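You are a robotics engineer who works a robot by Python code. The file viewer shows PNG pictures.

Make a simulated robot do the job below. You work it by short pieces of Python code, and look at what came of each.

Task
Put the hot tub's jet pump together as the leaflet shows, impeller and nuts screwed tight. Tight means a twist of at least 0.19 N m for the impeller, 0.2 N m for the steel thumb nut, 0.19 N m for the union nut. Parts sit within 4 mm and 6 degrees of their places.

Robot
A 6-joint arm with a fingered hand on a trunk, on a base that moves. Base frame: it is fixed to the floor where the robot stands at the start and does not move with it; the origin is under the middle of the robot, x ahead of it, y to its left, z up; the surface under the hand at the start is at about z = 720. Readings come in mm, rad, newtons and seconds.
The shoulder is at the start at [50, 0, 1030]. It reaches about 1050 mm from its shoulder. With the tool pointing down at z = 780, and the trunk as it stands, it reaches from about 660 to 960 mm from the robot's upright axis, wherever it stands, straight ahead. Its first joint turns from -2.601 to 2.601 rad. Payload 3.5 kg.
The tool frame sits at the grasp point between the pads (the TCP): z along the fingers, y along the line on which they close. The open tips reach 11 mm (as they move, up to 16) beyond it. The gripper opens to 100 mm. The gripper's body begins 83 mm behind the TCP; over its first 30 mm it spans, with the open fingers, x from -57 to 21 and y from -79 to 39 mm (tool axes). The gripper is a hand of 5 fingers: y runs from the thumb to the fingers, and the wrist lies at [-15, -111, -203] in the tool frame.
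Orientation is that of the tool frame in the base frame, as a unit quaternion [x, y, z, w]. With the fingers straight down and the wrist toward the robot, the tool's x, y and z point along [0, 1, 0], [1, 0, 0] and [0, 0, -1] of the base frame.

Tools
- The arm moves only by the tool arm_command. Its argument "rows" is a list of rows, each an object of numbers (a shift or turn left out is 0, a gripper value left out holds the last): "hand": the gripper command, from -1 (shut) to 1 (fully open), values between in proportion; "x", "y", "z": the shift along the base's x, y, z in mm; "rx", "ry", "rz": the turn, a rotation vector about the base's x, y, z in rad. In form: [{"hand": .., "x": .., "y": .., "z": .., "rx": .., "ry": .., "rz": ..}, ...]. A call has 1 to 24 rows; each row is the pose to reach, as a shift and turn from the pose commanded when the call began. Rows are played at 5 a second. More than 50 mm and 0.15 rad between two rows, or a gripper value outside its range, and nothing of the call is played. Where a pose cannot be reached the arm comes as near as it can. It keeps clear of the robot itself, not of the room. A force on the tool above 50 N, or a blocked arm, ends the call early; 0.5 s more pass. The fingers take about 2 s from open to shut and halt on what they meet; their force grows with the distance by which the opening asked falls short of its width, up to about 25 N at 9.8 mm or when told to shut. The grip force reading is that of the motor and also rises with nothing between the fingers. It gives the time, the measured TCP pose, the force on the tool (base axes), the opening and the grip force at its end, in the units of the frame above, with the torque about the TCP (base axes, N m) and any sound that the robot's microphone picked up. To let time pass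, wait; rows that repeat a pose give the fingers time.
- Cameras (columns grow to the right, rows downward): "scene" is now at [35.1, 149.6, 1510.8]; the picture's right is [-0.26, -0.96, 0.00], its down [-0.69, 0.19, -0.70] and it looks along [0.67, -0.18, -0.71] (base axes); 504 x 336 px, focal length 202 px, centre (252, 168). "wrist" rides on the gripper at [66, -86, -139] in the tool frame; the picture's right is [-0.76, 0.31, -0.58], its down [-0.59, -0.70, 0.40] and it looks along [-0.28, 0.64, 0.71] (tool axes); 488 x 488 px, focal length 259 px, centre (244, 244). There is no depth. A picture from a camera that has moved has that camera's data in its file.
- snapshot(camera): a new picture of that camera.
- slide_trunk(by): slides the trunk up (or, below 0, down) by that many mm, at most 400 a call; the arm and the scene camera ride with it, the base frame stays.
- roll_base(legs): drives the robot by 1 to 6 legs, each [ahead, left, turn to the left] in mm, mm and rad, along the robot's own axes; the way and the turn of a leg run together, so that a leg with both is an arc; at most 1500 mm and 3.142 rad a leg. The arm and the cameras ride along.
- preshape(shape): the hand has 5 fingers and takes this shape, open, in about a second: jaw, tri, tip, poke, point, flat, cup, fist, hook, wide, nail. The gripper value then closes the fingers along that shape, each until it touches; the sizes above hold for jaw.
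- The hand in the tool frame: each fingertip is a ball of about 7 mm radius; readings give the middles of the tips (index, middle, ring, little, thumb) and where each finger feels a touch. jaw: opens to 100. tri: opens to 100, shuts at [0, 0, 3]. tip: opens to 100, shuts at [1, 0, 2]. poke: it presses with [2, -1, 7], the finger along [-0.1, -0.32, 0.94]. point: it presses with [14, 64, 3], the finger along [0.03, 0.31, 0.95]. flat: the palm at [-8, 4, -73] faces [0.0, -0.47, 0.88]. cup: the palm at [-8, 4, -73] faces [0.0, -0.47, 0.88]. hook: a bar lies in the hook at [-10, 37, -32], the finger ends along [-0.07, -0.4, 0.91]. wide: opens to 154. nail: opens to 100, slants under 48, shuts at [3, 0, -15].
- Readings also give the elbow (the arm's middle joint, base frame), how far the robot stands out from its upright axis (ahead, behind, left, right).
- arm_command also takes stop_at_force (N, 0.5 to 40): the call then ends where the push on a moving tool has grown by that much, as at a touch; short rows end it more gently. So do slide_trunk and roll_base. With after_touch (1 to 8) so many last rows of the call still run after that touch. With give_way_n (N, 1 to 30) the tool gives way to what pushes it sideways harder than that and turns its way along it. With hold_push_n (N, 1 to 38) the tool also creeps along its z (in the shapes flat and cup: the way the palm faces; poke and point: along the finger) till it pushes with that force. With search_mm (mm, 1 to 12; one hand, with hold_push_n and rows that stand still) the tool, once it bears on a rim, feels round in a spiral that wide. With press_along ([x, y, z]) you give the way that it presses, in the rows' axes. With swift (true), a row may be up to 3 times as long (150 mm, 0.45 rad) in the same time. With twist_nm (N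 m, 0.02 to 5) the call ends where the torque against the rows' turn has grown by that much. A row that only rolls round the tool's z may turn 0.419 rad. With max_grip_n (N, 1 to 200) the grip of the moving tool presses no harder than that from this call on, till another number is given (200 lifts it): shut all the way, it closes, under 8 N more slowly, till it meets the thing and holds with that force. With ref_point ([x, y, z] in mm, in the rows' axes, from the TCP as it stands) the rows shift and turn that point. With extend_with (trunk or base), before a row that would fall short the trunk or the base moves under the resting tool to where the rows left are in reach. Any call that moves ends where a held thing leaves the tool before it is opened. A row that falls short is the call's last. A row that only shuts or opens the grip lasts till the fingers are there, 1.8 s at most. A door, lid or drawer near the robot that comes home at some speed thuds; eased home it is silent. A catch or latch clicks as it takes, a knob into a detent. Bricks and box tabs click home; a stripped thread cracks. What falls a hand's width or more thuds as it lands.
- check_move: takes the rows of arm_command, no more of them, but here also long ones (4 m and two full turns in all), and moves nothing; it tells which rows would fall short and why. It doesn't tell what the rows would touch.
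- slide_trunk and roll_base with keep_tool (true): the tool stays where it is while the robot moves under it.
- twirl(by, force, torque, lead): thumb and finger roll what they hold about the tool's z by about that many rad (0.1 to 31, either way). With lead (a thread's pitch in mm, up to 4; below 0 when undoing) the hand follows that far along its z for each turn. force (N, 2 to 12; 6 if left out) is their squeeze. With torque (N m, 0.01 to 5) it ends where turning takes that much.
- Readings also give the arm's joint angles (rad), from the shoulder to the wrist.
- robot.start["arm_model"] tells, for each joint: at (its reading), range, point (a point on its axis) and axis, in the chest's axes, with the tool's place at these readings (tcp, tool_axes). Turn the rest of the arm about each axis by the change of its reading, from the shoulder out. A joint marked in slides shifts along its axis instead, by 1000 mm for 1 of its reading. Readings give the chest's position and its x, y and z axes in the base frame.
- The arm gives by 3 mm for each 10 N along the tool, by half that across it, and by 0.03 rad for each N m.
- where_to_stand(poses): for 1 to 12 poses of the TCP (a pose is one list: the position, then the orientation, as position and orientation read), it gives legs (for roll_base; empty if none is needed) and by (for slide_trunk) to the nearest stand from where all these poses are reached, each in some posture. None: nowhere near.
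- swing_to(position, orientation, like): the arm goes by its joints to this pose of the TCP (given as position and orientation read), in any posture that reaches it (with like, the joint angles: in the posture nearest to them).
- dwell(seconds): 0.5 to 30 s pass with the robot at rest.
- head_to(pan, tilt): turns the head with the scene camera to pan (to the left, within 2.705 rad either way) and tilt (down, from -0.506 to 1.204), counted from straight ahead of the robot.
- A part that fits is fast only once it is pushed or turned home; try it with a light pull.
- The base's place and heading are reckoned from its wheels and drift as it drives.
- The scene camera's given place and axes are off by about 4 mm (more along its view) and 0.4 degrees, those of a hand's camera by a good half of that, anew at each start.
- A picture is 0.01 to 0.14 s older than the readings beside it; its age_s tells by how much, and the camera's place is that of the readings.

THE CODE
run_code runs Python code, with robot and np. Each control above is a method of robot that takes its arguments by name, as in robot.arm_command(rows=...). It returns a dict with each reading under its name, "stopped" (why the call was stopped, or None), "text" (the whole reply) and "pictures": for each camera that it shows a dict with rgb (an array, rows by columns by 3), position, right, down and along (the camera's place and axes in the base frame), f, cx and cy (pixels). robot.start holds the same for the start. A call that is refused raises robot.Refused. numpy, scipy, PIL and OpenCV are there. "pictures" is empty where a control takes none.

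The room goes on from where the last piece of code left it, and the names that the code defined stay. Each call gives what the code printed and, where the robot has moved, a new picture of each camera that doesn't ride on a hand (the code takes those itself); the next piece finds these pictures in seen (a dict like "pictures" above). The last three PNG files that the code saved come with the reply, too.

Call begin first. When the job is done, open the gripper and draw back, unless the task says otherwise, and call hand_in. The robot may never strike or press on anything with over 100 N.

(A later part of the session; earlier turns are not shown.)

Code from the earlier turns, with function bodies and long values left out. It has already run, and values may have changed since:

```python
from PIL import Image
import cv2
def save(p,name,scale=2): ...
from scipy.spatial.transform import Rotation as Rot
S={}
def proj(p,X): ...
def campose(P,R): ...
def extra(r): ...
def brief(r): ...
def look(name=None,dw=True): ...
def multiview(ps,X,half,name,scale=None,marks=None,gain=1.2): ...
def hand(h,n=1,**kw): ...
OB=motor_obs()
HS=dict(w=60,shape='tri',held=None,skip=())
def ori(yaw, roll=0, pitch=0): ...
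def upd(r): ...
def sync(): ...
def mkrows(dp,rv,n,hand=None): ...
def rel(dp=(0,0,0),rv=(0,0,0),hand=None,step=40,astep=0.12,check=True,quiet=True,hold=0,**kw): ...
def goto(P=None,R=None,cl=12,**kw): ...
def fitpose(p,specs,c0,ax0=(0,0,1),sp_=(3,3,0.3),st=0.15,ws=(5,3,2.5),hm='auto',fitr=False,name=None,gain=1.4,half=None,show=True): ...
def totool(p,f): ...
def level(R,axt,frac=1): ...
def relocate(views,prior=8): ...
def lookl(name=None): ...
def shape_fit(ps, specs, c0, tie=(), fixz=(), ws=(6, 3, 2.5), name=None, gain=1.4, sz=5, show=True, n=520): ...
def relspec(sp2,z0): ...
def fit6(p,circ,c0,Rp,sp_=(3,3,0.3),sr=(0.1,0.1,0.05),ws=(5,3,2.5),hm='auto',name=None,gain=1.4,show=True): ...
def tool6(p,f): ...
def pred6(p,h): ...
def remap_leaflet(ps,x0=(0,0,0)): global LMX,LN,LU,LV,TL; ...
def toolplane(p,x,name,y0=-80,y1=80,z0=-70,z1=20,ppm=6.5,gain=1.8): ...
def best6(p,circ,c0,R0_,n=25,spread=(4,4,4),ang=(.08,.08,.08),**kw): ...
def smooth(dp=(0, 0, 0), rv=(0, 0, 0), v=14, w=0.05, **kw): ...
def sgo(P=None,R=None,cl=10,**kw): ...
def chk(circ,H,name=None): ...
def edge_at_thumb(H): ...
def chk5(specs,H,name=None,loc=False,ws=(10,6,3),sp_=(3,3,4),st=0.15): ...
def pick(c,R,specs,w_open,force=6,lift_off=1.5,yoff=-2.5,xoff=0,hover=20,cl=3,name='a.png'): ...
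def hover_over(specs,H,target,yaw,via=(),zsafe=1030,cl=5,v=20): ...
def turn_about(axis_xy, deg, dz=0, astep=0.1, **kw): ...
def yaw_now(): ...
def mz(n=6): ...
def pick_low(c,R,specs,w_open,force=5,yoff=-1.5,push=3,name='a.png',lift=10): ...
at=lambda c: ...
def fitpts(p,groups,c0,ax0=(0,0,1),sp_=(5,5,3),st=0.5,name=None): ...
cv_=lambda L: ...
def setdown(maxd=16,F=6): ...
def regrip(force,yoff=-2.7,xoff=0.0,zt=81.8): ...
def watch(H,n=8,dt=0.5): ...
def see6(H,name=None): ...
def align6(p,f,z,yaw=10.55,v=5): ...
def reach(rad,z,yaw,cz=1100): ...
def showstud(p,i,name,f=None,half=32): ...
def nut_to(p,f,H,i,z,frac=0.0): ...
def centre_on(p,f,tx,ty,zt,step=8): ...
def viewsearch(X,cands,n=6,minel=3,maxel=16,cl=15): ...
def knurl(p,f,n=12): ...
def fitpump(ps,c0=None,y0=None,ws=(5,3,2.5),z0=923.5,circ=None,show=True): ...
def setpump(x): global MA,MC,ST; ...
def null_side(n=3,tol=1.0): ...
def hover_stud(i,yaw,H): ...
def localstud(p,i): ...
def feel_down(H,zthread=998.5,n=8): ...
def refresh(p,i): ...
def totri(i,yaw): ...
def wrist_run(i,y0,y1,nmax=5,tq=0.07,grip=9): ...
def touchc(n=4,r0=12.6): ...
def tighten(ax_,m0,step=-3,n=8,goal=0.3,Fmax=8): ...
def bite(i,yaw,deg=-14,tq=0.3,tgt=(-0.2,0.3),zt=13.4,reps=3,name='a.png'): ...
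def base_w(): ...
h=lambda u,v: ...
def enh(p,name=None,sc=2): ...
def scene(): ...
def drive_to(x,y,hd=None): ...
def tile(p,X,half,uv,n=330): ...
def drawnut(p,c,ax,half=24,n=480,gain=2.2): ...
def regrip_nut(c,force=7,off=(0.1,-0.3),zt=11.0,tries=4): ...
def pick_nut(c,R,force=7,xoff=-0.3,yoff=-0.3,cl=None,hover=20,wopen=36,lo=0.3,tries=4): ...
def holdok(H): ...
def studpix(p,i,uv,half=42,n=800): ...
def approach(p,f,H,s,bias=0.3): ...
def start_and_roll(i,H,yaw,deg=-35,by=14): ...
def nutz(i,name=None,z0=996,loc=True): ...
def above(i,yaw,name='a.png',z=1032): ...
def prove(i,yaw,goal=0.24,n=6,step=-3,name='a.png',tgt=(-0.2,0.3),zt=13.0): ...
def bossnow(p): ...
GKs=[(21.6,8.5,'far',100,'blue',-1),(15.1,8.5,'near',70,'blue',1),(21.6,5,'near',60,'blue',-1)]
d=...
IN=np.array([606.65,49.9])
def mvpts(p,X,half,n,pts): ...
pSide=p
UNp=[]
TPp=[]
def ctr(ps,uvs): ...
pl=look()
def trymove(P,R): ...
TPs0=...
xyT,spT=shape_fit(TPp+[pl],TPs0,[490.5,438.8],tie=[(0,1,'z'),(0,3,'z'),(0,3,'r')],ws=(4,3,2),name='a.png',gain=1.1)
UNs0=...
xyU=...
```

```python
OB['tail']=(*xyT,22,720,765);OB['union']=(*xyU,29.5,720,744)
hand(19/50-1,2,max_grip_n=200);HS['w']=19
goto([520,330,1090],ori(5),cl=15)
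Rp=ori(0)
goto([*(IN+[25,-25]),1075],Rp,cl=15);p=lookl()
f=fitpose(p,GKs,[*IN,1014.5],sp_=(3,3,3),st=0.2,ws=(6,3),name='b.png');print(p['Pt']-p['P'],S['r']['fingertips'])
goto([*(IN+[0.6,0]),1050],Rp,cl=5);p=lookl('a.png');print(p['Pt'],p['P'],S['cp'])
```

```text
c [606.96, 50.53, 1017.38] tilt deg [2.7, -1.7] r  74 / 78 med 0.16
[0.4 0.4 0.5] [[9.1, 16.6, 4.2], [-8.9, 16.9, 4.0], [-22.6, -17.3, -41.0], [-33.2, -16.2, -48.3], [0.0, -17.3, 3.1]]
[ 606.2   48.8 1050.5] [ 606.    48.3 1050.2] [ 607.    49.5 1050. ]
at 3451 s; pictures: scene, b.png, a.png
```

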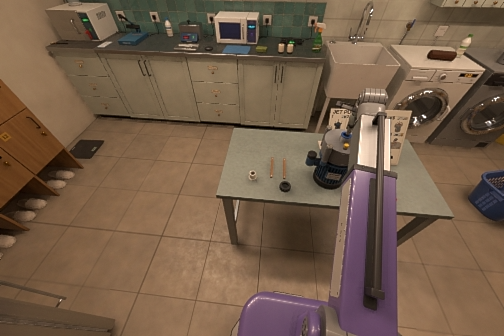

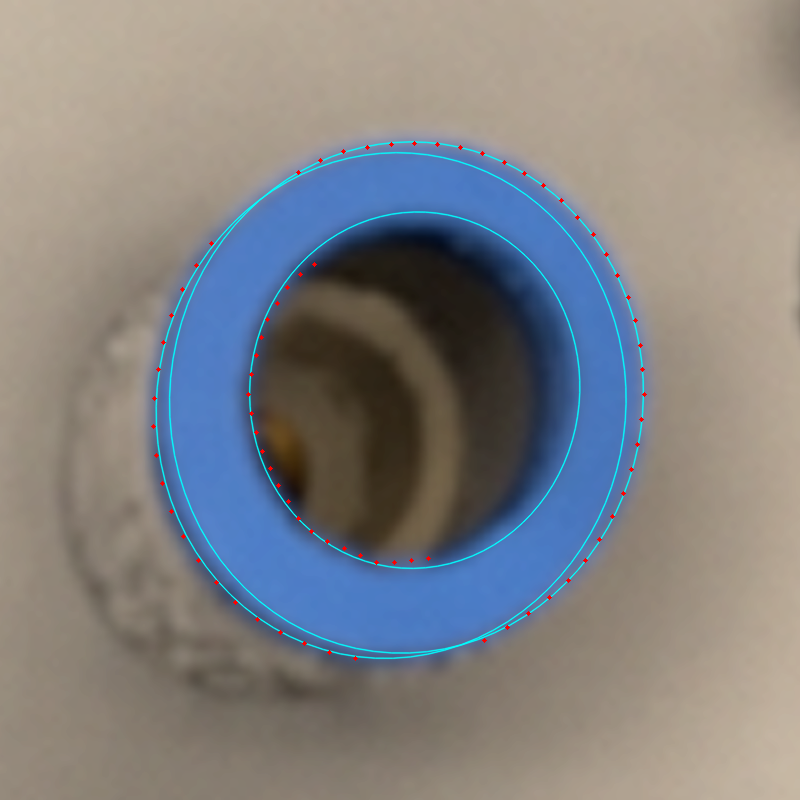

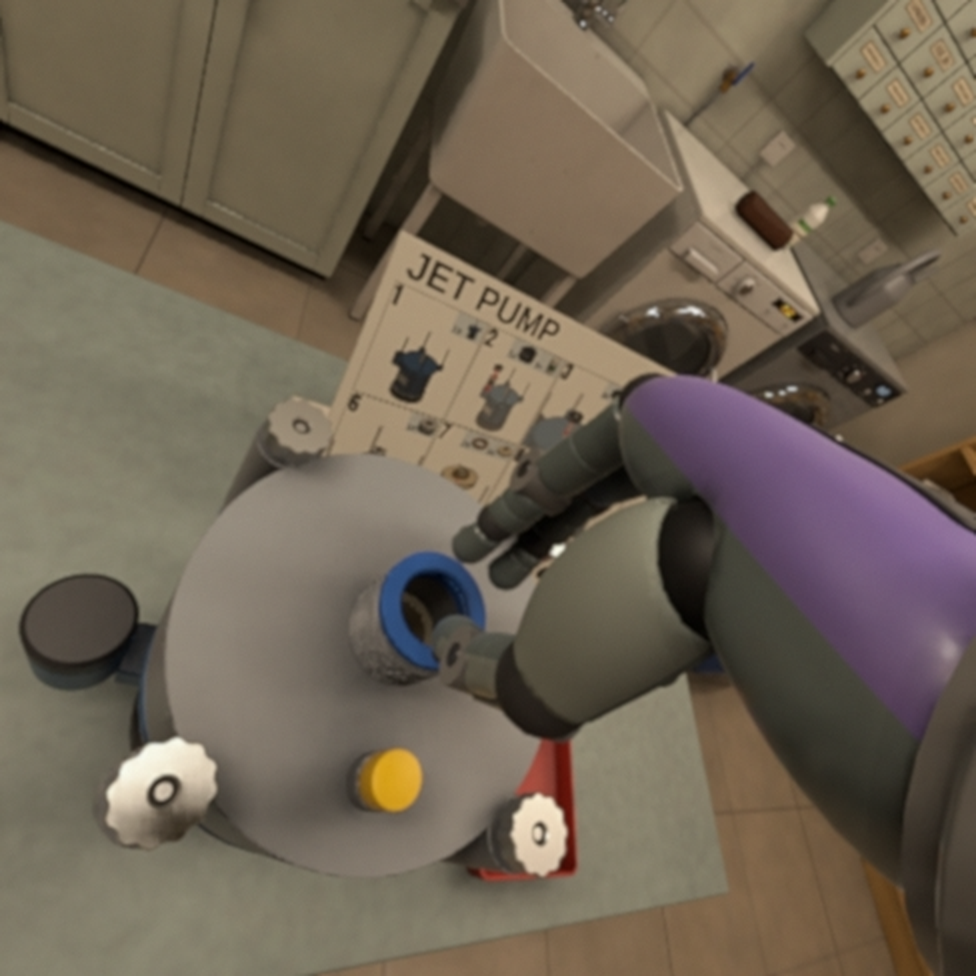

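```python
rel([0.6,1.0,-9],step=3,stop_at_force=3);F0=mz(2)[1]
r=rel([0,0,-9],step=0.6,stop_at_force=2)
for k in range(8):
    m,F=mz(2);print(S['r']['position'],(F-F0).round(1),S['r']['gripper_width'],extra(S['r']))
    if F[2]-F0[2]>9 or np.hypot(*(F-F0)[:2])>4: break
    r=rel([0,0,-0.8],step=0.4)
p=lookl('a.png')
```

```text
t 3456.3 pos [ 607.8   49.6 1037. ] F [0.1, -0.7, 0.1] M [0.0, -0.03, -0.04] w 18.4 g 0.2 stop stopped in row 11: the force on the tool changed by as much as was asked; the commanded pose now lies on the row's line, as far along as the tool got ["stopped in row 11: the force on the tool changed by as much as was asked; the commanded pose now lies on the row's line, as far along as the tool got"]
[ 607.8   49.6 1037.1] [-0.3 -0.3 -0. ] 18.4 []
[ 607.6   49.7 1036.9] [ 0.3 -0.6  2.1] 18.4 ['touch: [-, -, -, -, [4.0, -19.5, 11.9]]']
[ 607.8   49.8 1036.8] [-0.4 -0.2  5.6] 19.0 ['touch: [-, [-12.2, 17.5, 11.7], -, -, [3.8, -19.8, 11.9]]']
[ 608.    49.3 1036.5] [0.3 0.  4.5] 20.6 ['touch: [-, [-12.3, 18.0, 12.7], -, -, [3.5, -19.7, 12.1]]']
[ 607.9   49.5 1036.6] [0.1 0.2 4.8] 20.0 ['touch: [-, [-11.7, 18.7, 11.8], -, -, [3.8, -19.6, 11.9]]']
[ 607.9   49.6 1036.8] [-0.8  0.8  9. ] 19.5 ['touch: [-, [-13.3, 17.9, 11.2], -, -, [4.9, -19.8, 11.8]]']
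at 3466 s; pictures: scene, a.png
```

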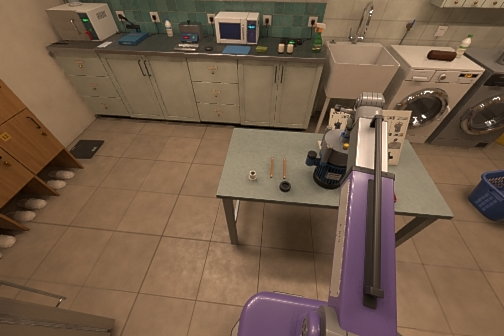

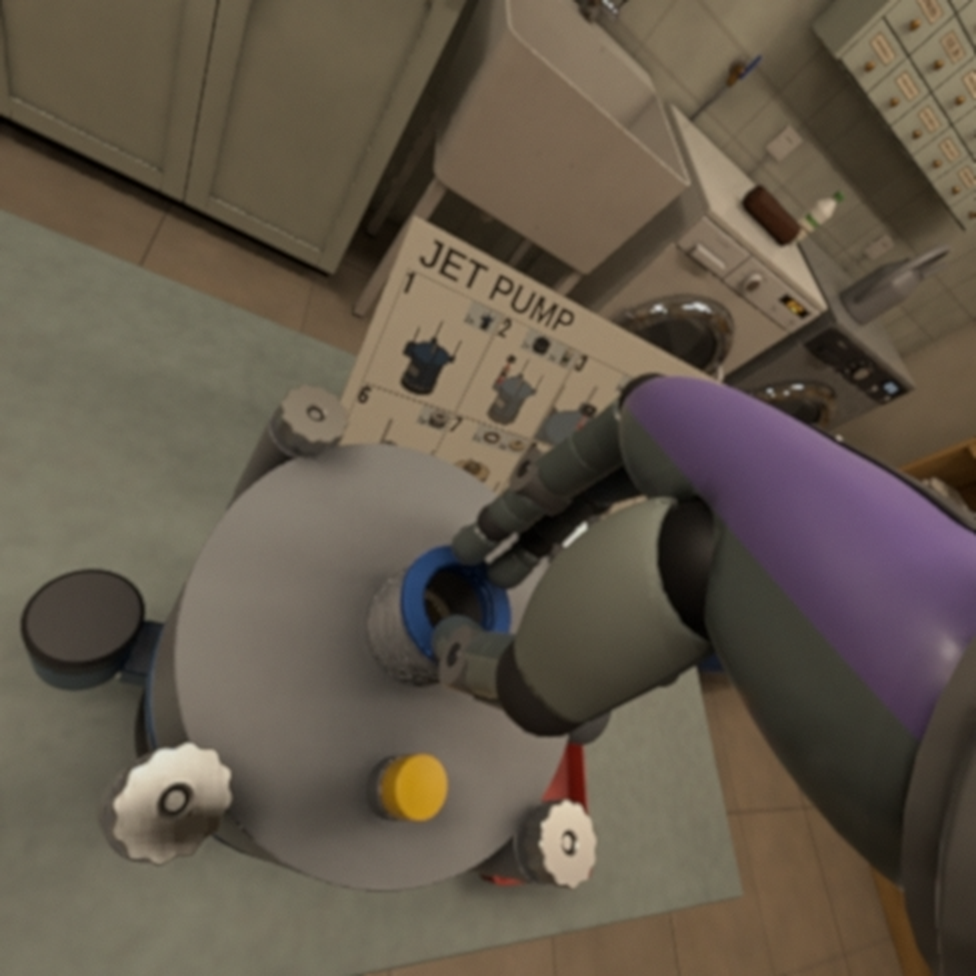

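```python
r=rel([0,0,8],step=2)
multiview([pSide],[*IN,1015],40,'a.png',scale=900,gain=1.5,marks=[(*IN,1024.9,21.6),(*IN,1021.4,21.6),(*IN,1017.5,22.2),(*IN,990.7,22.2)])
print(pSide['position'])
```

```text
[ 523.   306.1 1052.5]
at 3467 s; pictures: scene, a.png
```

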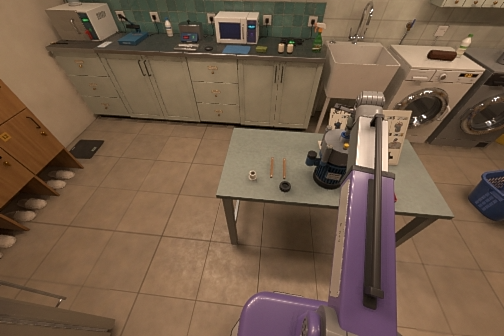

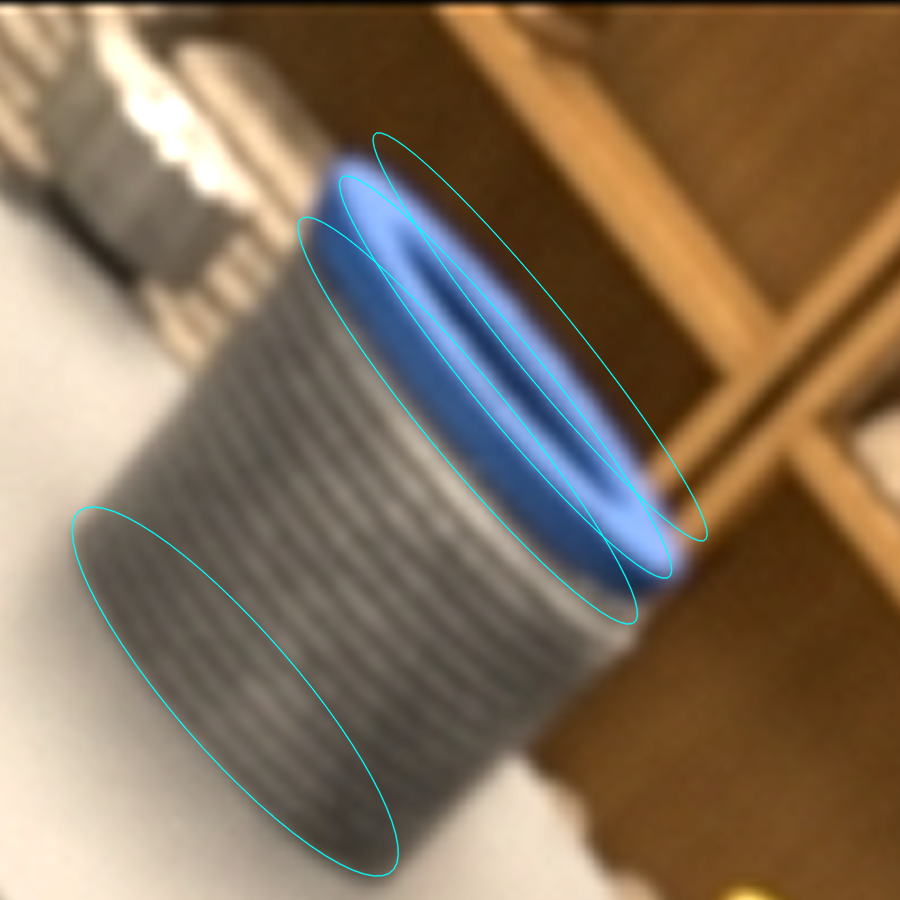

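```python
r=rel([0,0,55],step=20)
SV=[(np.array([500,200,915.]),ori(-70)),(np.array([440,140,915.]),ori(-40))]
for P,R in SV: print(R.as_rotvec(degrees=True),proj(campose(P,R),np.array([*IN,1020.])))
SV=[(res_[0],res_[1]) for res_ in [(np.array([500,200,915.]),Rot.from_rotvec(np.radians([176,36,3]))),(np.array([440,140,915.]),Rot.from_rotvec(np.radians([161,80,3])))]]
def yaw_of(R): v=R.apply([0,1,0]);return np.degrees(np.arctan2(v[1],v[0]))
print([yaw_of(R) for P,R in SV])
```

```text
[178.8  12.5   2.6] [300.6  -0.6]
[169.9  58.5   2.8] [311.3   8.3]
[np.float64(-66.89090485360975), np.float64(-37.169494038671374)]
at 3468 s; pictures: scene
```

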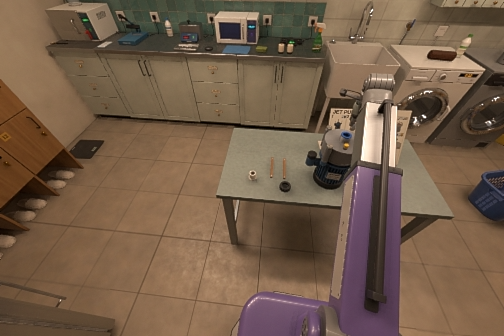

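```python
import types,dis,builtins
used={}
def gl(code):
    for i in dis.get_instructions(code):
        if i.opname=='LOAD_GLOBAL': yield i.argval
    for c_ in code.co_consts:
        if isinstance(c_,types.CodeType): yield from gl(c_)
for k_,v_ in list(globals().items()):
    if isinstance(v_,types.FunctionType) and v_.__globals__ is globals():
        for n_ in gl(v_.__code__):
            if n_ in globals() and not isinstance(globals()[n_],(types.FunctionType,types.ModuleType,type)): used.setdefault(n_,set()).add(k_)
for k_ in sorted(used): print(k_,sorted(used[k_])[:6])
```

```text
AM ['fk', 'ik', 'plan_view', 'reach']
BSl ['bossnow']
CP ['addR', 'ba_res', 'campose', 'plan_view']
CPraw ['look']
CR ['addR', 'ba_res', 'campose']
CR0 ['look']
EARP ['localstud', 'setpump']
H ['at']
HC ['regrip']
HOc ['fitpump', 'regrip', 'see6', 'watch']
HS ['clear2', 'pick', 'pick_low', 'pick_nut', 'start_and_roll', 'totri']
IDX ['ik', 'plan_view', 'reach']
KNOWN ['extra']
LH ['dist_obs', 'dists', 'remap_leaflet']
LMD ['locate', 'remap_leaflet']
LMI ['locate', 'remap_leaflet']
LMX ['locate', 'remap_leaflet']
LN ['dist_obs', 'dists', 'goview', 'plan_view', 'remap_leaflet']
LU ['dist_obs', 'dists', 'leaf', 'plan_view', 'remap_leaflet']
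LV ['dist_obs', 'dists', 'leaf', 'plan_view', 'remap_leaflet']
LW ['dist_obs', 'dists', 'remap_leaflet']
M ['runba']
MA ['fitpump', 'mpt']
MC ['adddrift', 'align6', 'fitpump', 'motor_obs', 'mpt', 'setpump']
MOT ['dist_obs', 'plan_view']
N ['runba']
NUs ['approach', 'holdok', 'hover_stud', 'nut_to', 'nutz', 'pick_nut']
OB ['dists', 'setpump']
PICS ['goview']
PKab ['setpump']
Pn ['ba_res']
R0 ['ori', 'plan_view']
Rn ['ba_res']
Rt ['at']
S ['adddrift', 'base_w', 'bite', 'chk', 'chk5', 'conv']
SD ['sd']
SR ['motor_obs']
ST ['above', 'hover_stud', 'nut_to', 'nutz', 'setpump', 'showstud']
TL ['dist_obs', 'dists', 'leaf', 'plan_view', 'remap_leaflet']
V ['goview']
WOFF ['dists']
X0 ['runba']
ZF ['motor_obs']
mask ['feats', 'shape_fit']
oi ['ba_res', 'runba']
oj ['ba_res', 'runba']
ouv ['ba_res']
p ['viewsearch']
pad ['sd']
par ['find']
robot ['drive', 'hand', 'move', 'mz', 'pick_low', 'pick_nut']
sift ['feats']
sp ['runba']
x0_ ['bossnow']
at 3468 s; pictures: none, as the robot has not moved
```

```python
R0=Rot.from_matrix(np.array([[0,1,0],[1,0,0],[0,0,-1.]]).T)
print(ori(0).as_matrix().round(2),yaw_of(ori(30)))
SV=[(np.array([500,200,915.]),ori(-67)),(np.array([440,140,915.]),ori(-37))]
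def sideviews(X,half=40,name='a.png',idx=(0,1),dz=0,gain=1.5):
    out=[]
    P,R=SV[idx[0]];goto([P[0],P[1]+15,1130],R,cl=20)
    for i in idx:
        P,R=SV[i];goto(P+[-10,15,dz],R,cl=20);goto(P+[0,0,dz],R,cl=20);out.append(look())
    multiview(out,X,half,name,scale=540,gain=gain);return out
svs=sideviews([*IN,1015])
multiview(svs,[*IN,1015],40,'b.png',scale=540,gain=1.5,marks=[(*IN,1021.5,21.6),(*IN,1017,22.2),(*IN,990.7,22.2)])
```

```text
[[ 0.  1.  0.]
 [ 1.  0.  0.]
 [ 0.  0. -1.]] 29.999999999999993
Traceback (most recent call last):
  File "code288", line 10, in <module>
    svs=sideviews([*IN,1015])
  File "code288", line 8, in sideviews
    P,R=SV[i];goto(P+[-10,15,dz],R,cl=20);goto(P+[0,0,dz],R,cl=20);out.append(look())
              ~~~~^^^^^^^^^^^^^^^^^^^^^^^
  File "code31", line 45, in goto
    r=rel(P-S['cp'],(R*S['cR'].inv()).as_rotvec(),**kw)
  File "code31", line 35, in rel
    if not c.startswith('every row'): raise RuntimeError(c)
                                      ^^^^^^^^^^^^^^^^^^^^^
RuntimeError: would fall short: row 5 (row 5: joint 3 at its end (1 is at the shoulder); short by 3.0 mm and 0.017 rad; the last pose is in reach with the trunk moved by -50.0 mm; with extend_with the robot looks for a place from which the rows are in reach)
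fingertips at the last pose, as now bent (base frame): [[401.0, 169.0, 912.0], [391.0, 154.0, 912.0], [355.0, 161.0, 956.0], [351.0, 152.0, 963.0], [367.0, 181.0, 912.0]]
at 3475 s; pictures: scene
```

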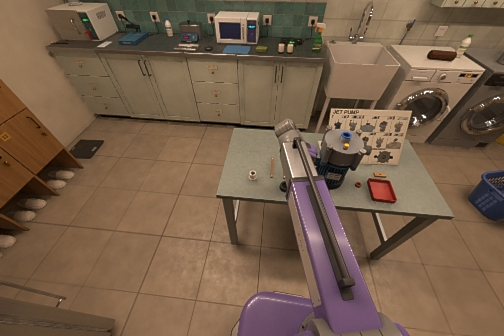

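```python
SV=[(np.array([500,200,915.]),ori(-67)),(np.array([610,245,905.]),ori(-92))]
svs=[look()]
P,R=SV[1];goto(P,R,cl=20);svs.append(look())
multiview(svs,[*IN,1015],36,'a.png',scale=540,gain=1.5)
multiview(svs,[*IN,1015],36,'b.png',scale=540,gain=1.5,marks=[(*IN,1021.5,21.6),(*IN,1017,22.2),(*IN,990.7,22.2)])
```

```text
at 3478 s; pictures: scene, a.png, b.png
```

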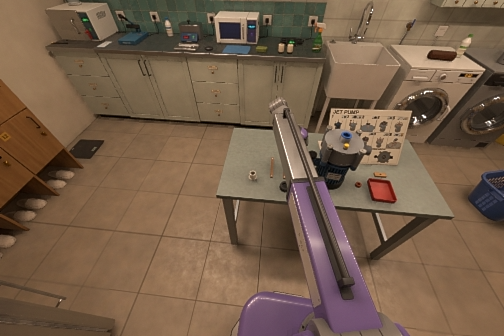

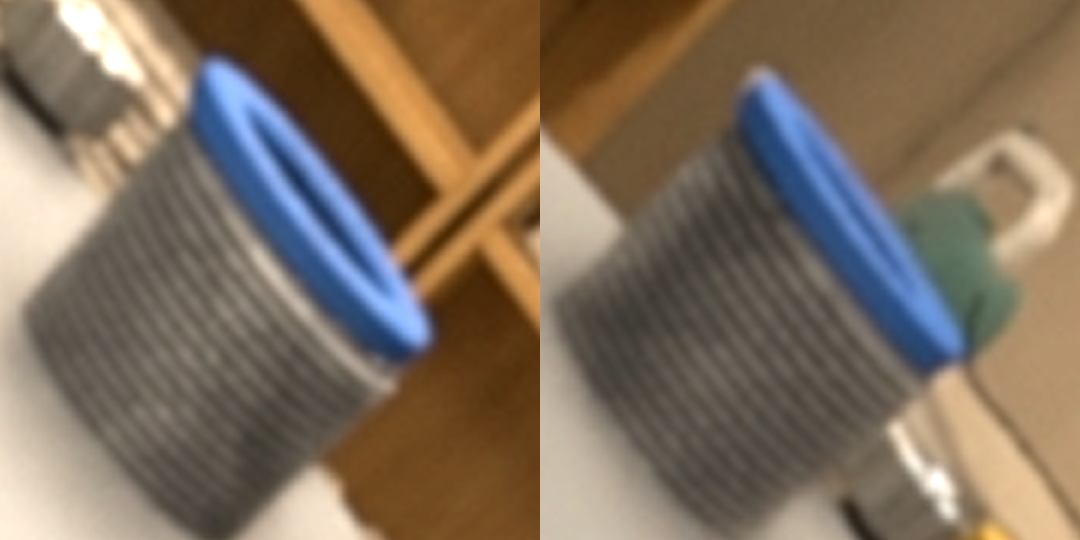

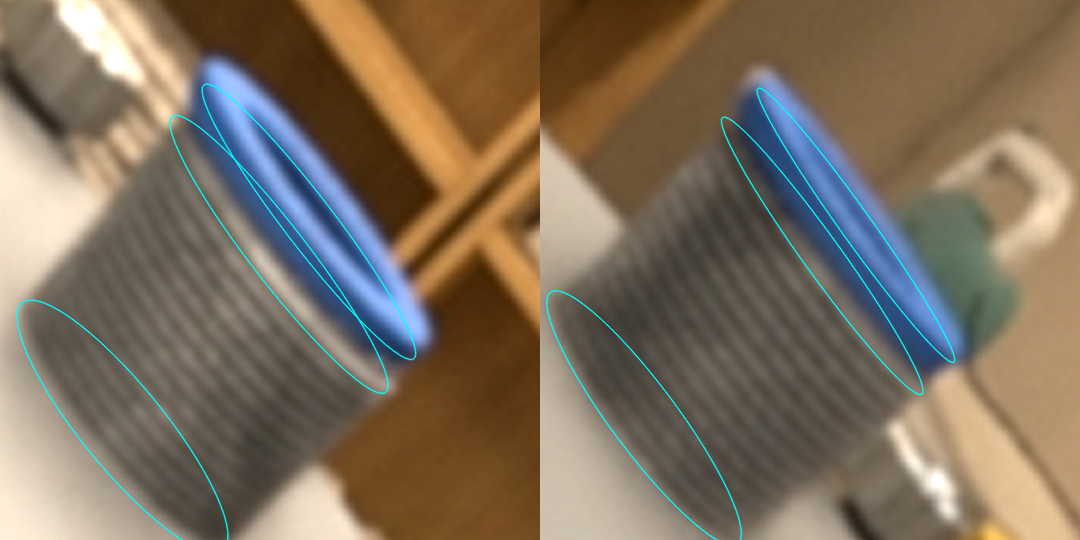

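```python
P,R=SV[1];goto([P[0],P[1]+10,1100],R,cl=20)
Rp=ori(0,0,-1.5)
goto([*(IN+[0.6,0]),1075],Rp,cl=15);goto([*(IN+[0.6,0]),1048],Rp,cl=5);p=lookl()
d=np.r_[IN+[0.6,0],0]-p['Pt'];rel([d[0],d[1],-6],step=3,stop_at_force=3);F0=mz(2)[1]
r=rel([0,0,-9],step=0.6,stop_at_force=2.5)
for k in range(12):
    m,F=mz(2);print(S['r']['position'],(F-F0).round(1),S['r']['gripper_width'],extra(S['r']))
    if F[2]-F0[2]>19 or np.hypot(*(F-F0)[:2])>4 or S['r']['gripper_width']>25: break
    r=rel([0,0,-0.9],step=0.45)
r=rel([0,0,12],step=2)
```

```text
Traceback (most recent call last):
  File "code290", line 1, in <module>
    P,R=SV[1];goto([P[0],P[1]+10,1100],R,cl=20)
              ~~~~^^^^^^^^^^^^^^^^^^^^^^^^^^^^^
  File "code31", line 44, in goto
    c,e=pathclear(P,R,S['cp'],S['cR'],n=20);assert c>cl and e<3,('clearance/reach',c,e)
                                                   ^^^^^^^^^^^^
AssertionError: ('clearance/reach', np.float64(39.18272322054651), np.float64(3.643473811248106))
at 3478 s; pictures: none, as the robot has not moved
```

```python
goto([590,260,940],ori(-70),cl=20);goto([590,260,1100],ori(-40),cl=20)
Rp=ori(0,0,-1.5)
goto([*(IN+[0.6,0]),1075],Rp,cl=15);goto([*(IN+[0.6,0]),1048],Rp,cl=5);p=lookl()
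d=np.r_[IN+[0.6,0],0]-p['Pt'];rel([d[0],d[1],-6],step=3,stop_at_force=3);F0=mz(2)[1]
r=rel([0,0,-9],step=0.6,stop_at_force=2.5)
for k in range(12):
    m,F=mz(2);print(S['r']['position'],(F-F0).round(1),S['r']['gripper_width'],extra(S['r']))
    if F[2]-F0[2]>19 or np.hypot(*(F-F0)[:2])>4 or S['r']['gripper_width']>25: break
    r=rel([0,0,-0.9],step=0.45)
r=rel([0,0,12],step=2)
```

```text
[ 606.9   49.8 1035.5] [-0.7  0.3  2.1] 19.3 ['touch: [-, -, -, -, [3.7, -20.5, 12.4]]']
[ 606.8   50.  1035.2] [-1.1  0.7  6. ] 19.3 ['touch: [-, -, -, -, [3.6, -18.6, 12.2]]']
[ 608.1   49.5 1037. ] [-0.7  1.   8.1] 17.7 ['touch: [-, -, -, -, [4.2, -20.1, 12.8]]']
[ 608.6   49.6 1035.5] [-0.1  0.6  8.4] 19.6 ['touch: [-, -, -, -, [3.5, -19.9, 11.8]]']
[ 606.3   48.5 1035.8] [-0.2  0.3 11.2] 18.5 ['touch: [-, -, -, -, [3.9, -19.0, 11.7]]']
[ 608.    49.9 1035.8] [-0.2  0.  12.6] 20.4 ['touch: [-, -, -, -, [2.5, -18.8, 11.5]]']
[ 608.2   49.1 1036.1] [-0.8 -0.2 14.9] 19.6 ['touch: [-, -, -, -, [3.5, -19.9, 12.6]]']
[ 607.2   49.1 1035.3] [ 0.1  0.1 16.8] 19.6 ['touch: [-, -, -, -, [3.8, -19.4, 12.1]]']
[ 607.2   49.  1035.3] [-0.1 -0.5 19. ] 20.7 ['touch: [-, -, -, -, [3.7, -19.2, 12.3]]']
at 3508 s; pictures: scene
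```

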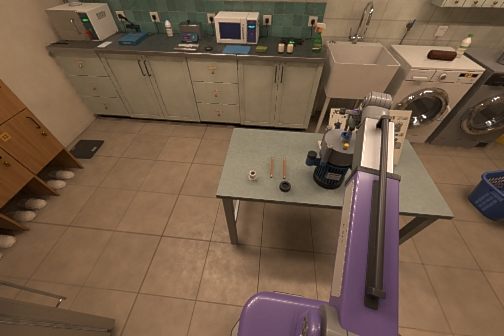

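```python
goto([*(IN+[20,-20]),1055],ori(0),cl=10);p=lookl()
f=fitpose(p,GKs,[*IN,1014.5],sp_=(3,3,3),st=0.2,ws=(6,3))
P,R=SV[0];goto([P[0]+20,P[1]+15,1110],R,cl=20);goto(P+[0,15,0],R,cl=20);goto(P,R,cl=20);svs2=[look()]
goto(*SV[1],cl=20);svs2.append(look())
multiview(svs+svs2,[*IN,1015],36,'a.png',scale=540,gain=1.5)
```

```text
c [606.24, 50.39, 1016.85] tilt deg [2.1, -1.1] r  73 / 77 med 0.13
Traceback (most recent call last):
  File "code292", line 3, in <module>
    P,R=SV[0];goto([P[0]+20,P[1]+15,1110],R,cl=20);goto(P+[0,15,0],R,cl=20);goto(P,R,cl=20);svs2=[look()]
              ~~~~^^^^^^^^^^^^^^^^^^^^^^^^^^^^^^^^
  File "code31", line 44, in goto
    c,e=pathclear(P,R,S['cp'],S['cR'],n=20);assert c>cl and e<3,('clearance/reach',c,e)
                                                   ^^^^^^^^^^^^
AssertionError: ('clearance/reach', np.float64(19.045616368123547), np.float64(1.119911166361321e-06))
at 3510 s; pictures: scene
```

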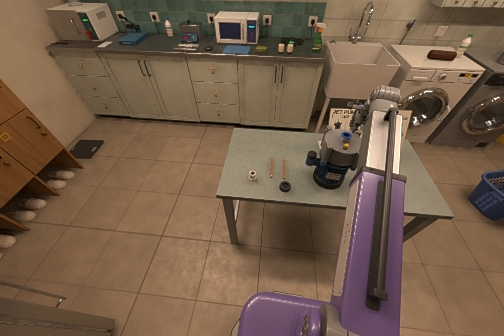

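```python
rel([0,0,50],step=20)
P,R=SV[0];goto([P[0]+20,P[1]+15,1110],R,cl=20);goto(P+[0,15,0],R,cl=20);goto(P,R,cl=20);svs2=[look()]
goto(*SV[1],cl=20);svs2.append(look())
multiview(svs+svs2,[*IN,1015],36,'a.png',scale=540,gain=1.5)
```

```text
at 3520 s; pictures: scene, a.png
```

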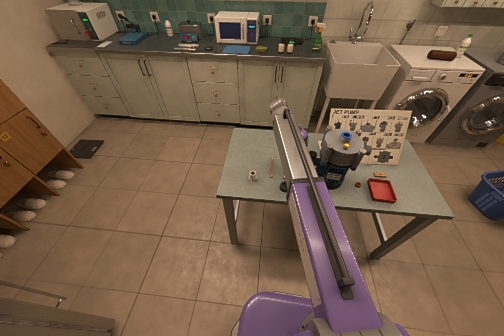

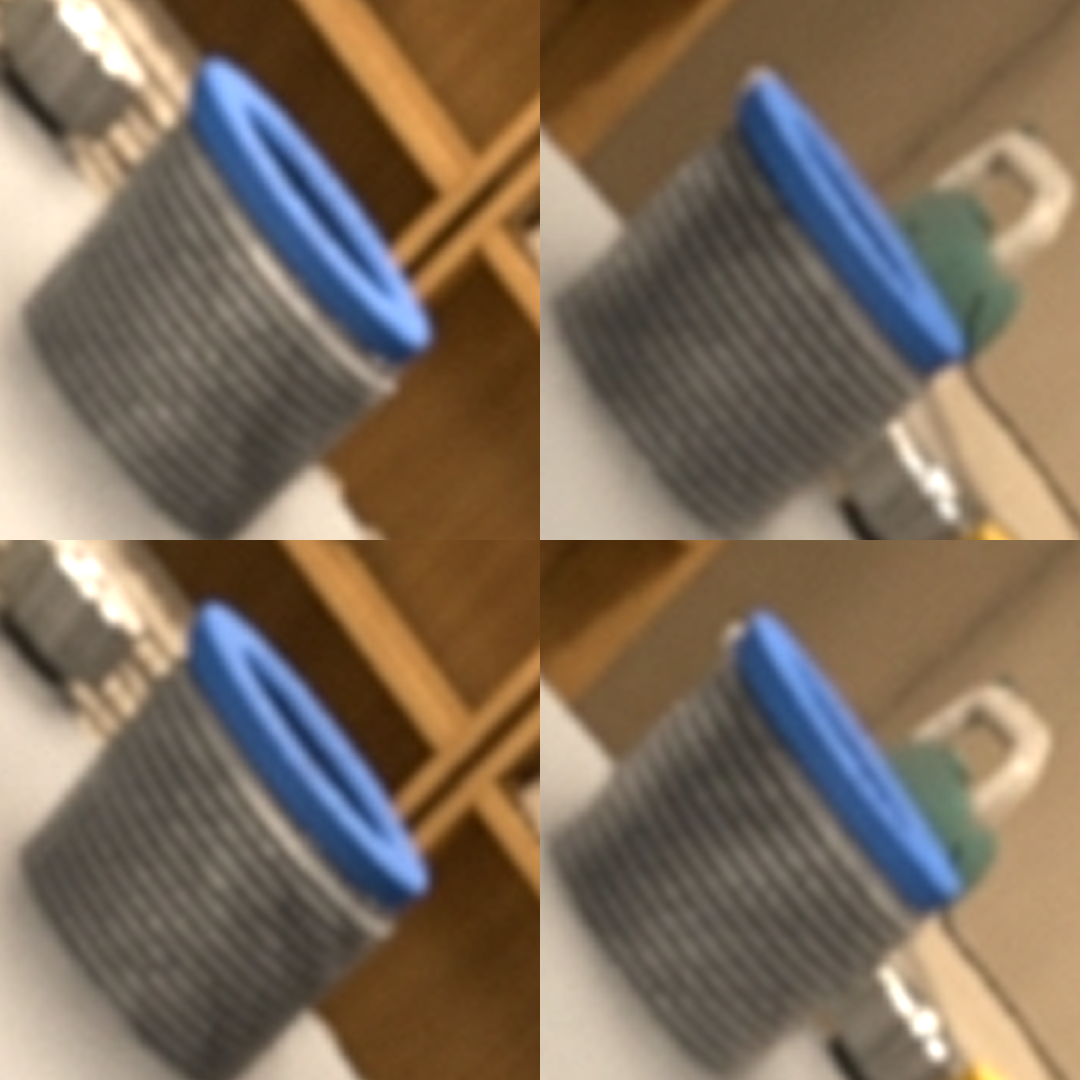

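```python
def upright(ps_,X,hw,z0,z1,name,k=9,gain=1.5,grid=5):
    ims_=[]
    for q in ps_:
        d_=np.array(X[:2])-q['position'][:2];d_/=np.linalg.norm(d_);u_=np.array([d_[1],-d_[0],0])
        uu,zz=np.meshgrid(np.arange(-hw,hw,1/k),np.arange(z1,z0,-1/k))
        W=np.array([X[0],X[1],0])+uu[...,None]*u_+zz[...,None]*np.array([0,0,1.])
        uv=proj(q,W.reshape(-1,3)).reshape(*uu.shape,2).astype(np.float32)-0.5
        im_=np.ascontiguousarray(np.clip(cv2.remap(q['rgb'],uv[...,0],uv[...,1],cv2.INTER_LANCZOS4)*float(gain),0,255).astype(np.uint8))
        for z in np.arange(np.ceil(z0/grid)*grid,z1,grid):
            y=int((z1-z)*k);cv2.line(im_,(0,y),(25,y),(255,255,0),1);cv2.line(im_,(im_.shape[1]-25,y),(im_.shape[1],y),(255,255,0),1);cv2.putText(im_,'%d'%z,(0,y-2),0,0.35,(255,255,0))
        ims_.append(im_)
    if len(ims_)%2 and len(ims_)>1: ims_.append(ims_[0]*0)
    Image.fromarray(ims_[0] if len(ims_)==1 else np.vstack([np.hstack(ims_[i:i+2]) for i in range(0,len(ims_),2)])).save(name)
upright([pSide,svs[1],svs2[0],svs2[1]],IN,32,985,1032,'a.png')
```

```text
at 3520 s; pictures: a.png
```

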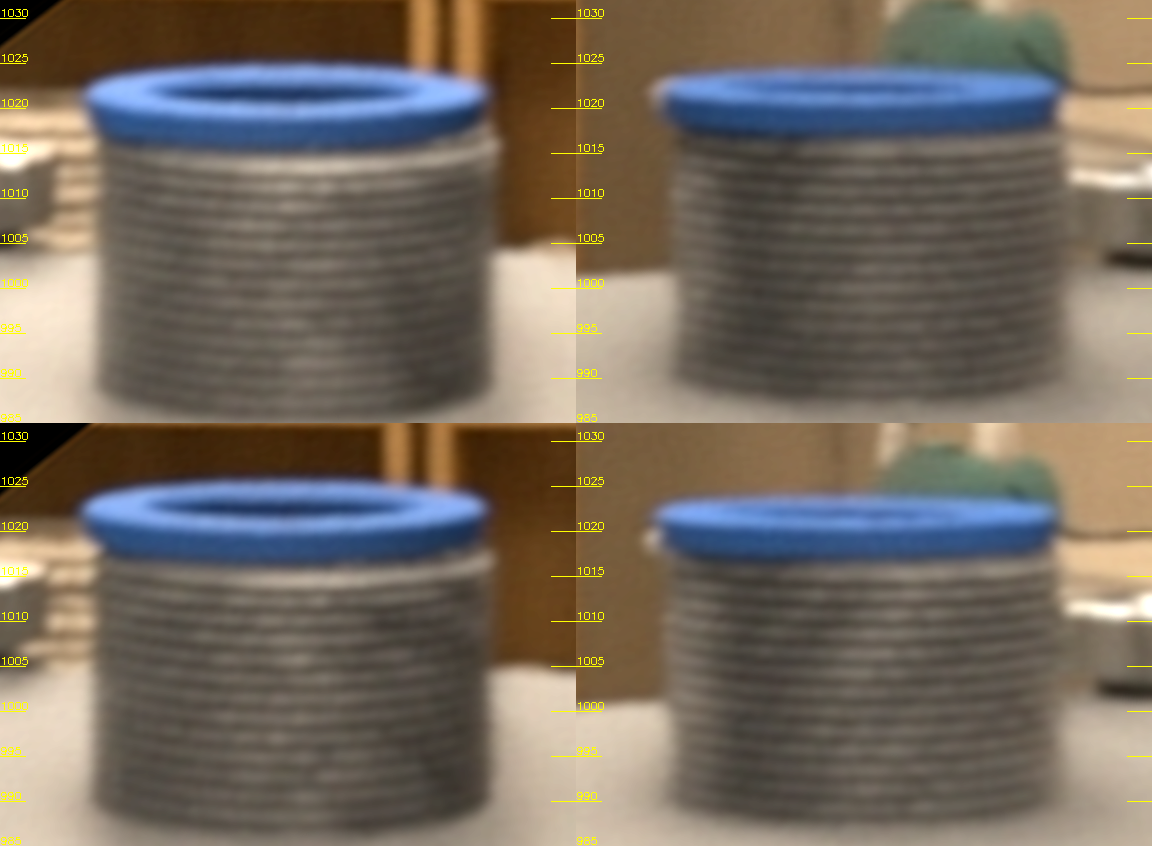

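```python
TPs=[(16.35,44,'far',90,'gray',-1),(12.15,44,'all',180,'gray',1),(21.9,12.1,'near',80,'gray',-1),(16.3,44,'near',60,'gray',-1)]
goto([590,270,930],ori(-70),cl=20);goto([560,340,920],ori(-20),cl=20)
hand(48/50-1,2,max_grip_n=200);HS['w']=48
Rq=ori(15);off=np.array([-0.3,-2.5,0]);cT=np.r_[xyT,720.5]
P=cT-Rq.apply(off);P[2]=830;goto(P,Rq,cl=15);P[2]=785;goto(P,Rq,cl=5);p=look()
f=fitpose(p,TPs,cT,sp_=(3,3,0.3),st=0.001,ws=(6,3,2));d=f['c']-(p['Pt']+p['Rt'].apply(off));print(d)
r=rel([d[0],d[1],0]);r=rel([0,0,-28],step=4,stop_at_force=3);p=look()
f=fitpose(p,TPs,cT,sp_=(3,3,0.5),st=0.001,ws=(5,3,2),name='b.png');print(totool(p,f),S['r']['fingertips'])
```

```text
c [490.76, 439.75, 720.34] tilt deg [-0.0, -0.0] r  134 / 135 med 0.13
[  1.3   1.  -63.3]
c [490.9, 438.88, 720.36] tilt deg [-0.0, 0.0] r  100 / 109 med 0.25
(array([-0.9, -5.1, 35.6]), array([ 0., -0., -1.])) [[9.0, 30.6, 4.8], [-9.2, 30.6, 3.6], [-22.6, -17.3, -41.0], [-33.2, -16.2, -48.3], [0.4, -31.6, 3.4]]
at 3533 s; pictures: scene, b.png
```

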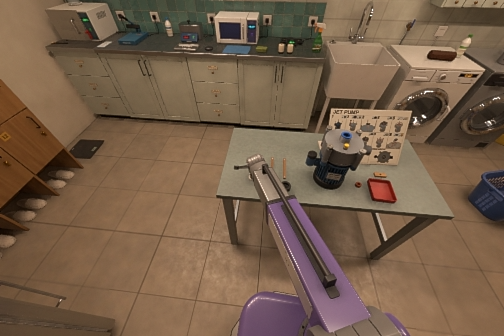

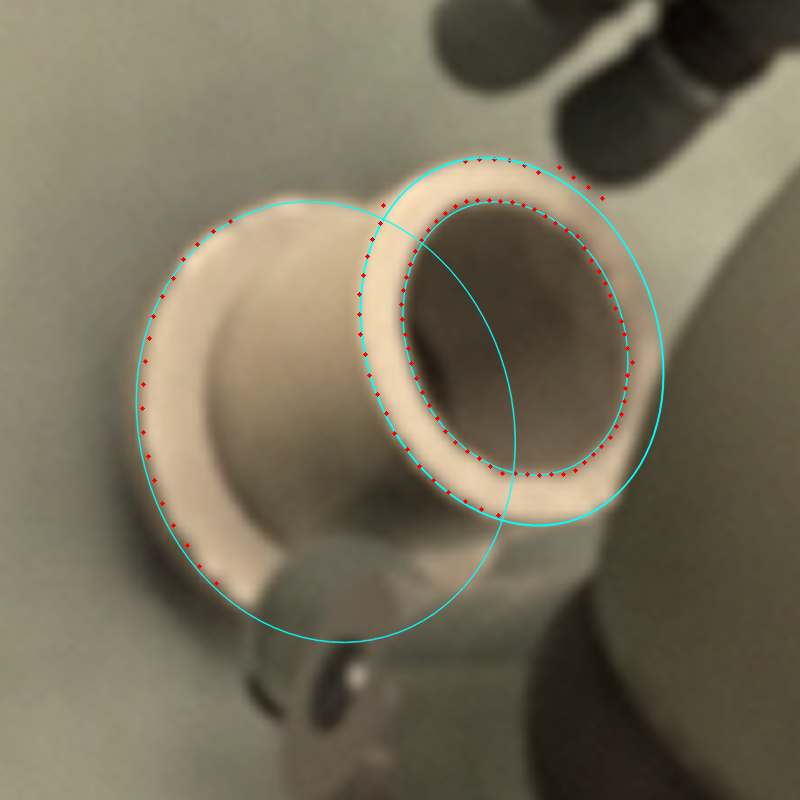

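```python
centre_on(p,f,-0.3,-3.0,36.5);p=look()
f=fitpose(p,TPs,cT,sp_=(3,3,0.5),st=0.001,ws=(5,3,2));print(totool(p,f))
r=hand(-1,5,max_grip_n=8);p=look();brief(S['r']);print(S['r']['fingertips'])
f=fitpose(p,TPs,f['c'],sp_=(3,3,0.5),st=0.05,ws=(6,3,2));H=totool(p,f);print(H)
smooth([0,0,14],v=4)
p,f,H=chk5(TPs,H,ws=(5,3,2),sp_=(2,2,1),name='b.png')
```

```text
c [491.48, 438.63, 720.44] tilt deg [-0.0, 0.0] r  108 / 113 med 0.24
(array([-0.4, -2.1, 37. ]), array([ 0., -0., -1.]))
t 3538.0 pos [494.3 438.8 757.6] F [0.02, 0.24, -0.29] M [-0.01, -0.01, 0.02] w 26.9 g 5.7 stop None ['touch: [[6.2, 13.4, 3.5], [-6.0, 13.3, 4.3], -, -, [1.0, -17.2, 2.8]]']
[[8.9, 17.4, 4.3], [-8.7, 18.6, 3.1], [-22.6, -19.9, -53.4], [-30.7, -17.0, -61.2], [-0.4, -24.5, 2.7]]
c [491.13, 438.94, 720.55] tilt deg [0.2, -0.4] r  111 / 114 med 0.25
(array([ 0.1, -2.4, 36.9]), array([-0., -0., -1.]))
c [490.15, 439.52, 734.95] tilt deg [0.2, -1.5] r  108 / 115 med 0.25
  in hand [0.85, -2.37, 36.57] [-1.2 -0.4] [0.14, 0.09, -0.06] 26.9 5.3 ['touch: [[5.8, 13.2, 4.1], [-6.3, 12.6, 5.4], -, -, [1.7, -17.4, 2.6]]']
at 3540 s; pictures: scene, b.png
```

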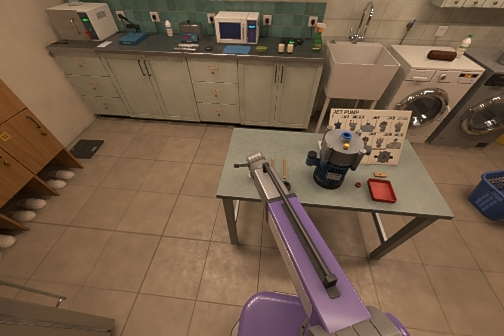

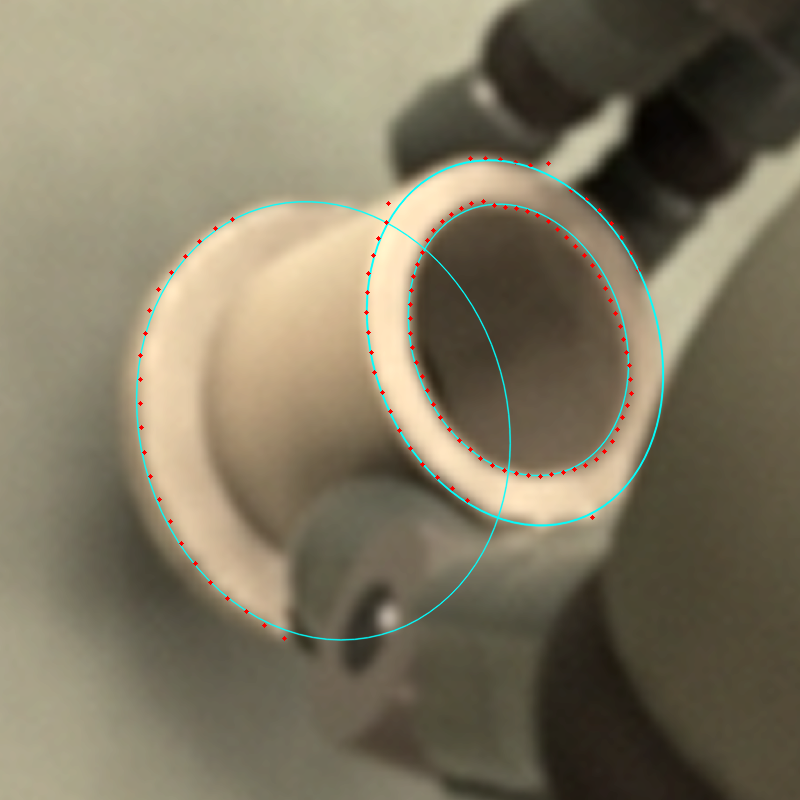

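```python
upd(robot.dwell(seconds=3));smooth([0,0,15],v=12);smooth([0,0,-12],v=12)
p,f,H1=chk5(TPs,H,ws=(5,3,2),sp_=(2,2,1))
assert np.linalg.norm(H1[0]-H[0])<2.0
H=H1;HS['w']=28;HS['held']=np.array([[0,-2.4,28,22.]]);OB.pop('tail')
sgo(S['cp']+[10,-20,140],cl=None,v=18)
sgo([520,300,1110],ori(8),cl=15,v=22)
p,f,H=chk5(TPs,H,ws=(5,3,2),sp_=(2,2,1))
Rt=level(ori(0),H[1])
sgo(np.array([*(IN+[22,-22]),1050])-Rt.apply(H[0]),Rt,cl=5,v=20)
p,f,H=chk5(TPs,H,ws=(5,3,2),sp_=(2,2,1),loc=True);save(p,'a.png')
fg=fitpose(p,GKs,[*IN,1014],sp_=(3,3,0.01),st=0.001,ws=(6,3),name='b.png')
```

```text
c [490.83, 438.93, 738.77] tilt deg [-0.3, -1.0] r  111 / 114 med 0.25
  in hand [0.64, -2.02, 36.62] [-0.6 -0.8] [0.01, -0.07, -0.56] 27.0 5.8 ['touch: [[6.3, 14.0, 4.0], [-6.5, 13.0, 4.6], -, -, [1.1, -18.0, 3.2]]']
c [518.71, 300.21, 1073.43] tilt deg [-0.6, -0.6] r  116 / 118 med 0.25
  in hand [0.86, -1.79, 36.92] [-0.9 -0.7] [-0.1, 0.11, -0.67] 27.0 5.9 ['touch: [[6.2, 14.1, 4.0], [-5.7, 12.8, 4.6], -, -, [1.2, -17.8, 3.3]]']
c [628.97, 28.21, 1049.17] tilt deg [0.2, 0.2] r  113 / 117 med 0.23
  in hand [0.61, -1.8, 37.01] [-0.9 -0.4] [-0.06, 0.29, -0.08] 27.0 6.3 ['touch: [[6.0, 14.2, 4.4], [-6.4, 13.3, 3.9], -, -, [0.3, -16.6, 3.7]]']
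c [607.71, 49.47, 1014.0] tilt deg [0.0, -0.0] r  72 / 78 med 0.27
at 3560 s; pictures: scene, a.png, b.png
```

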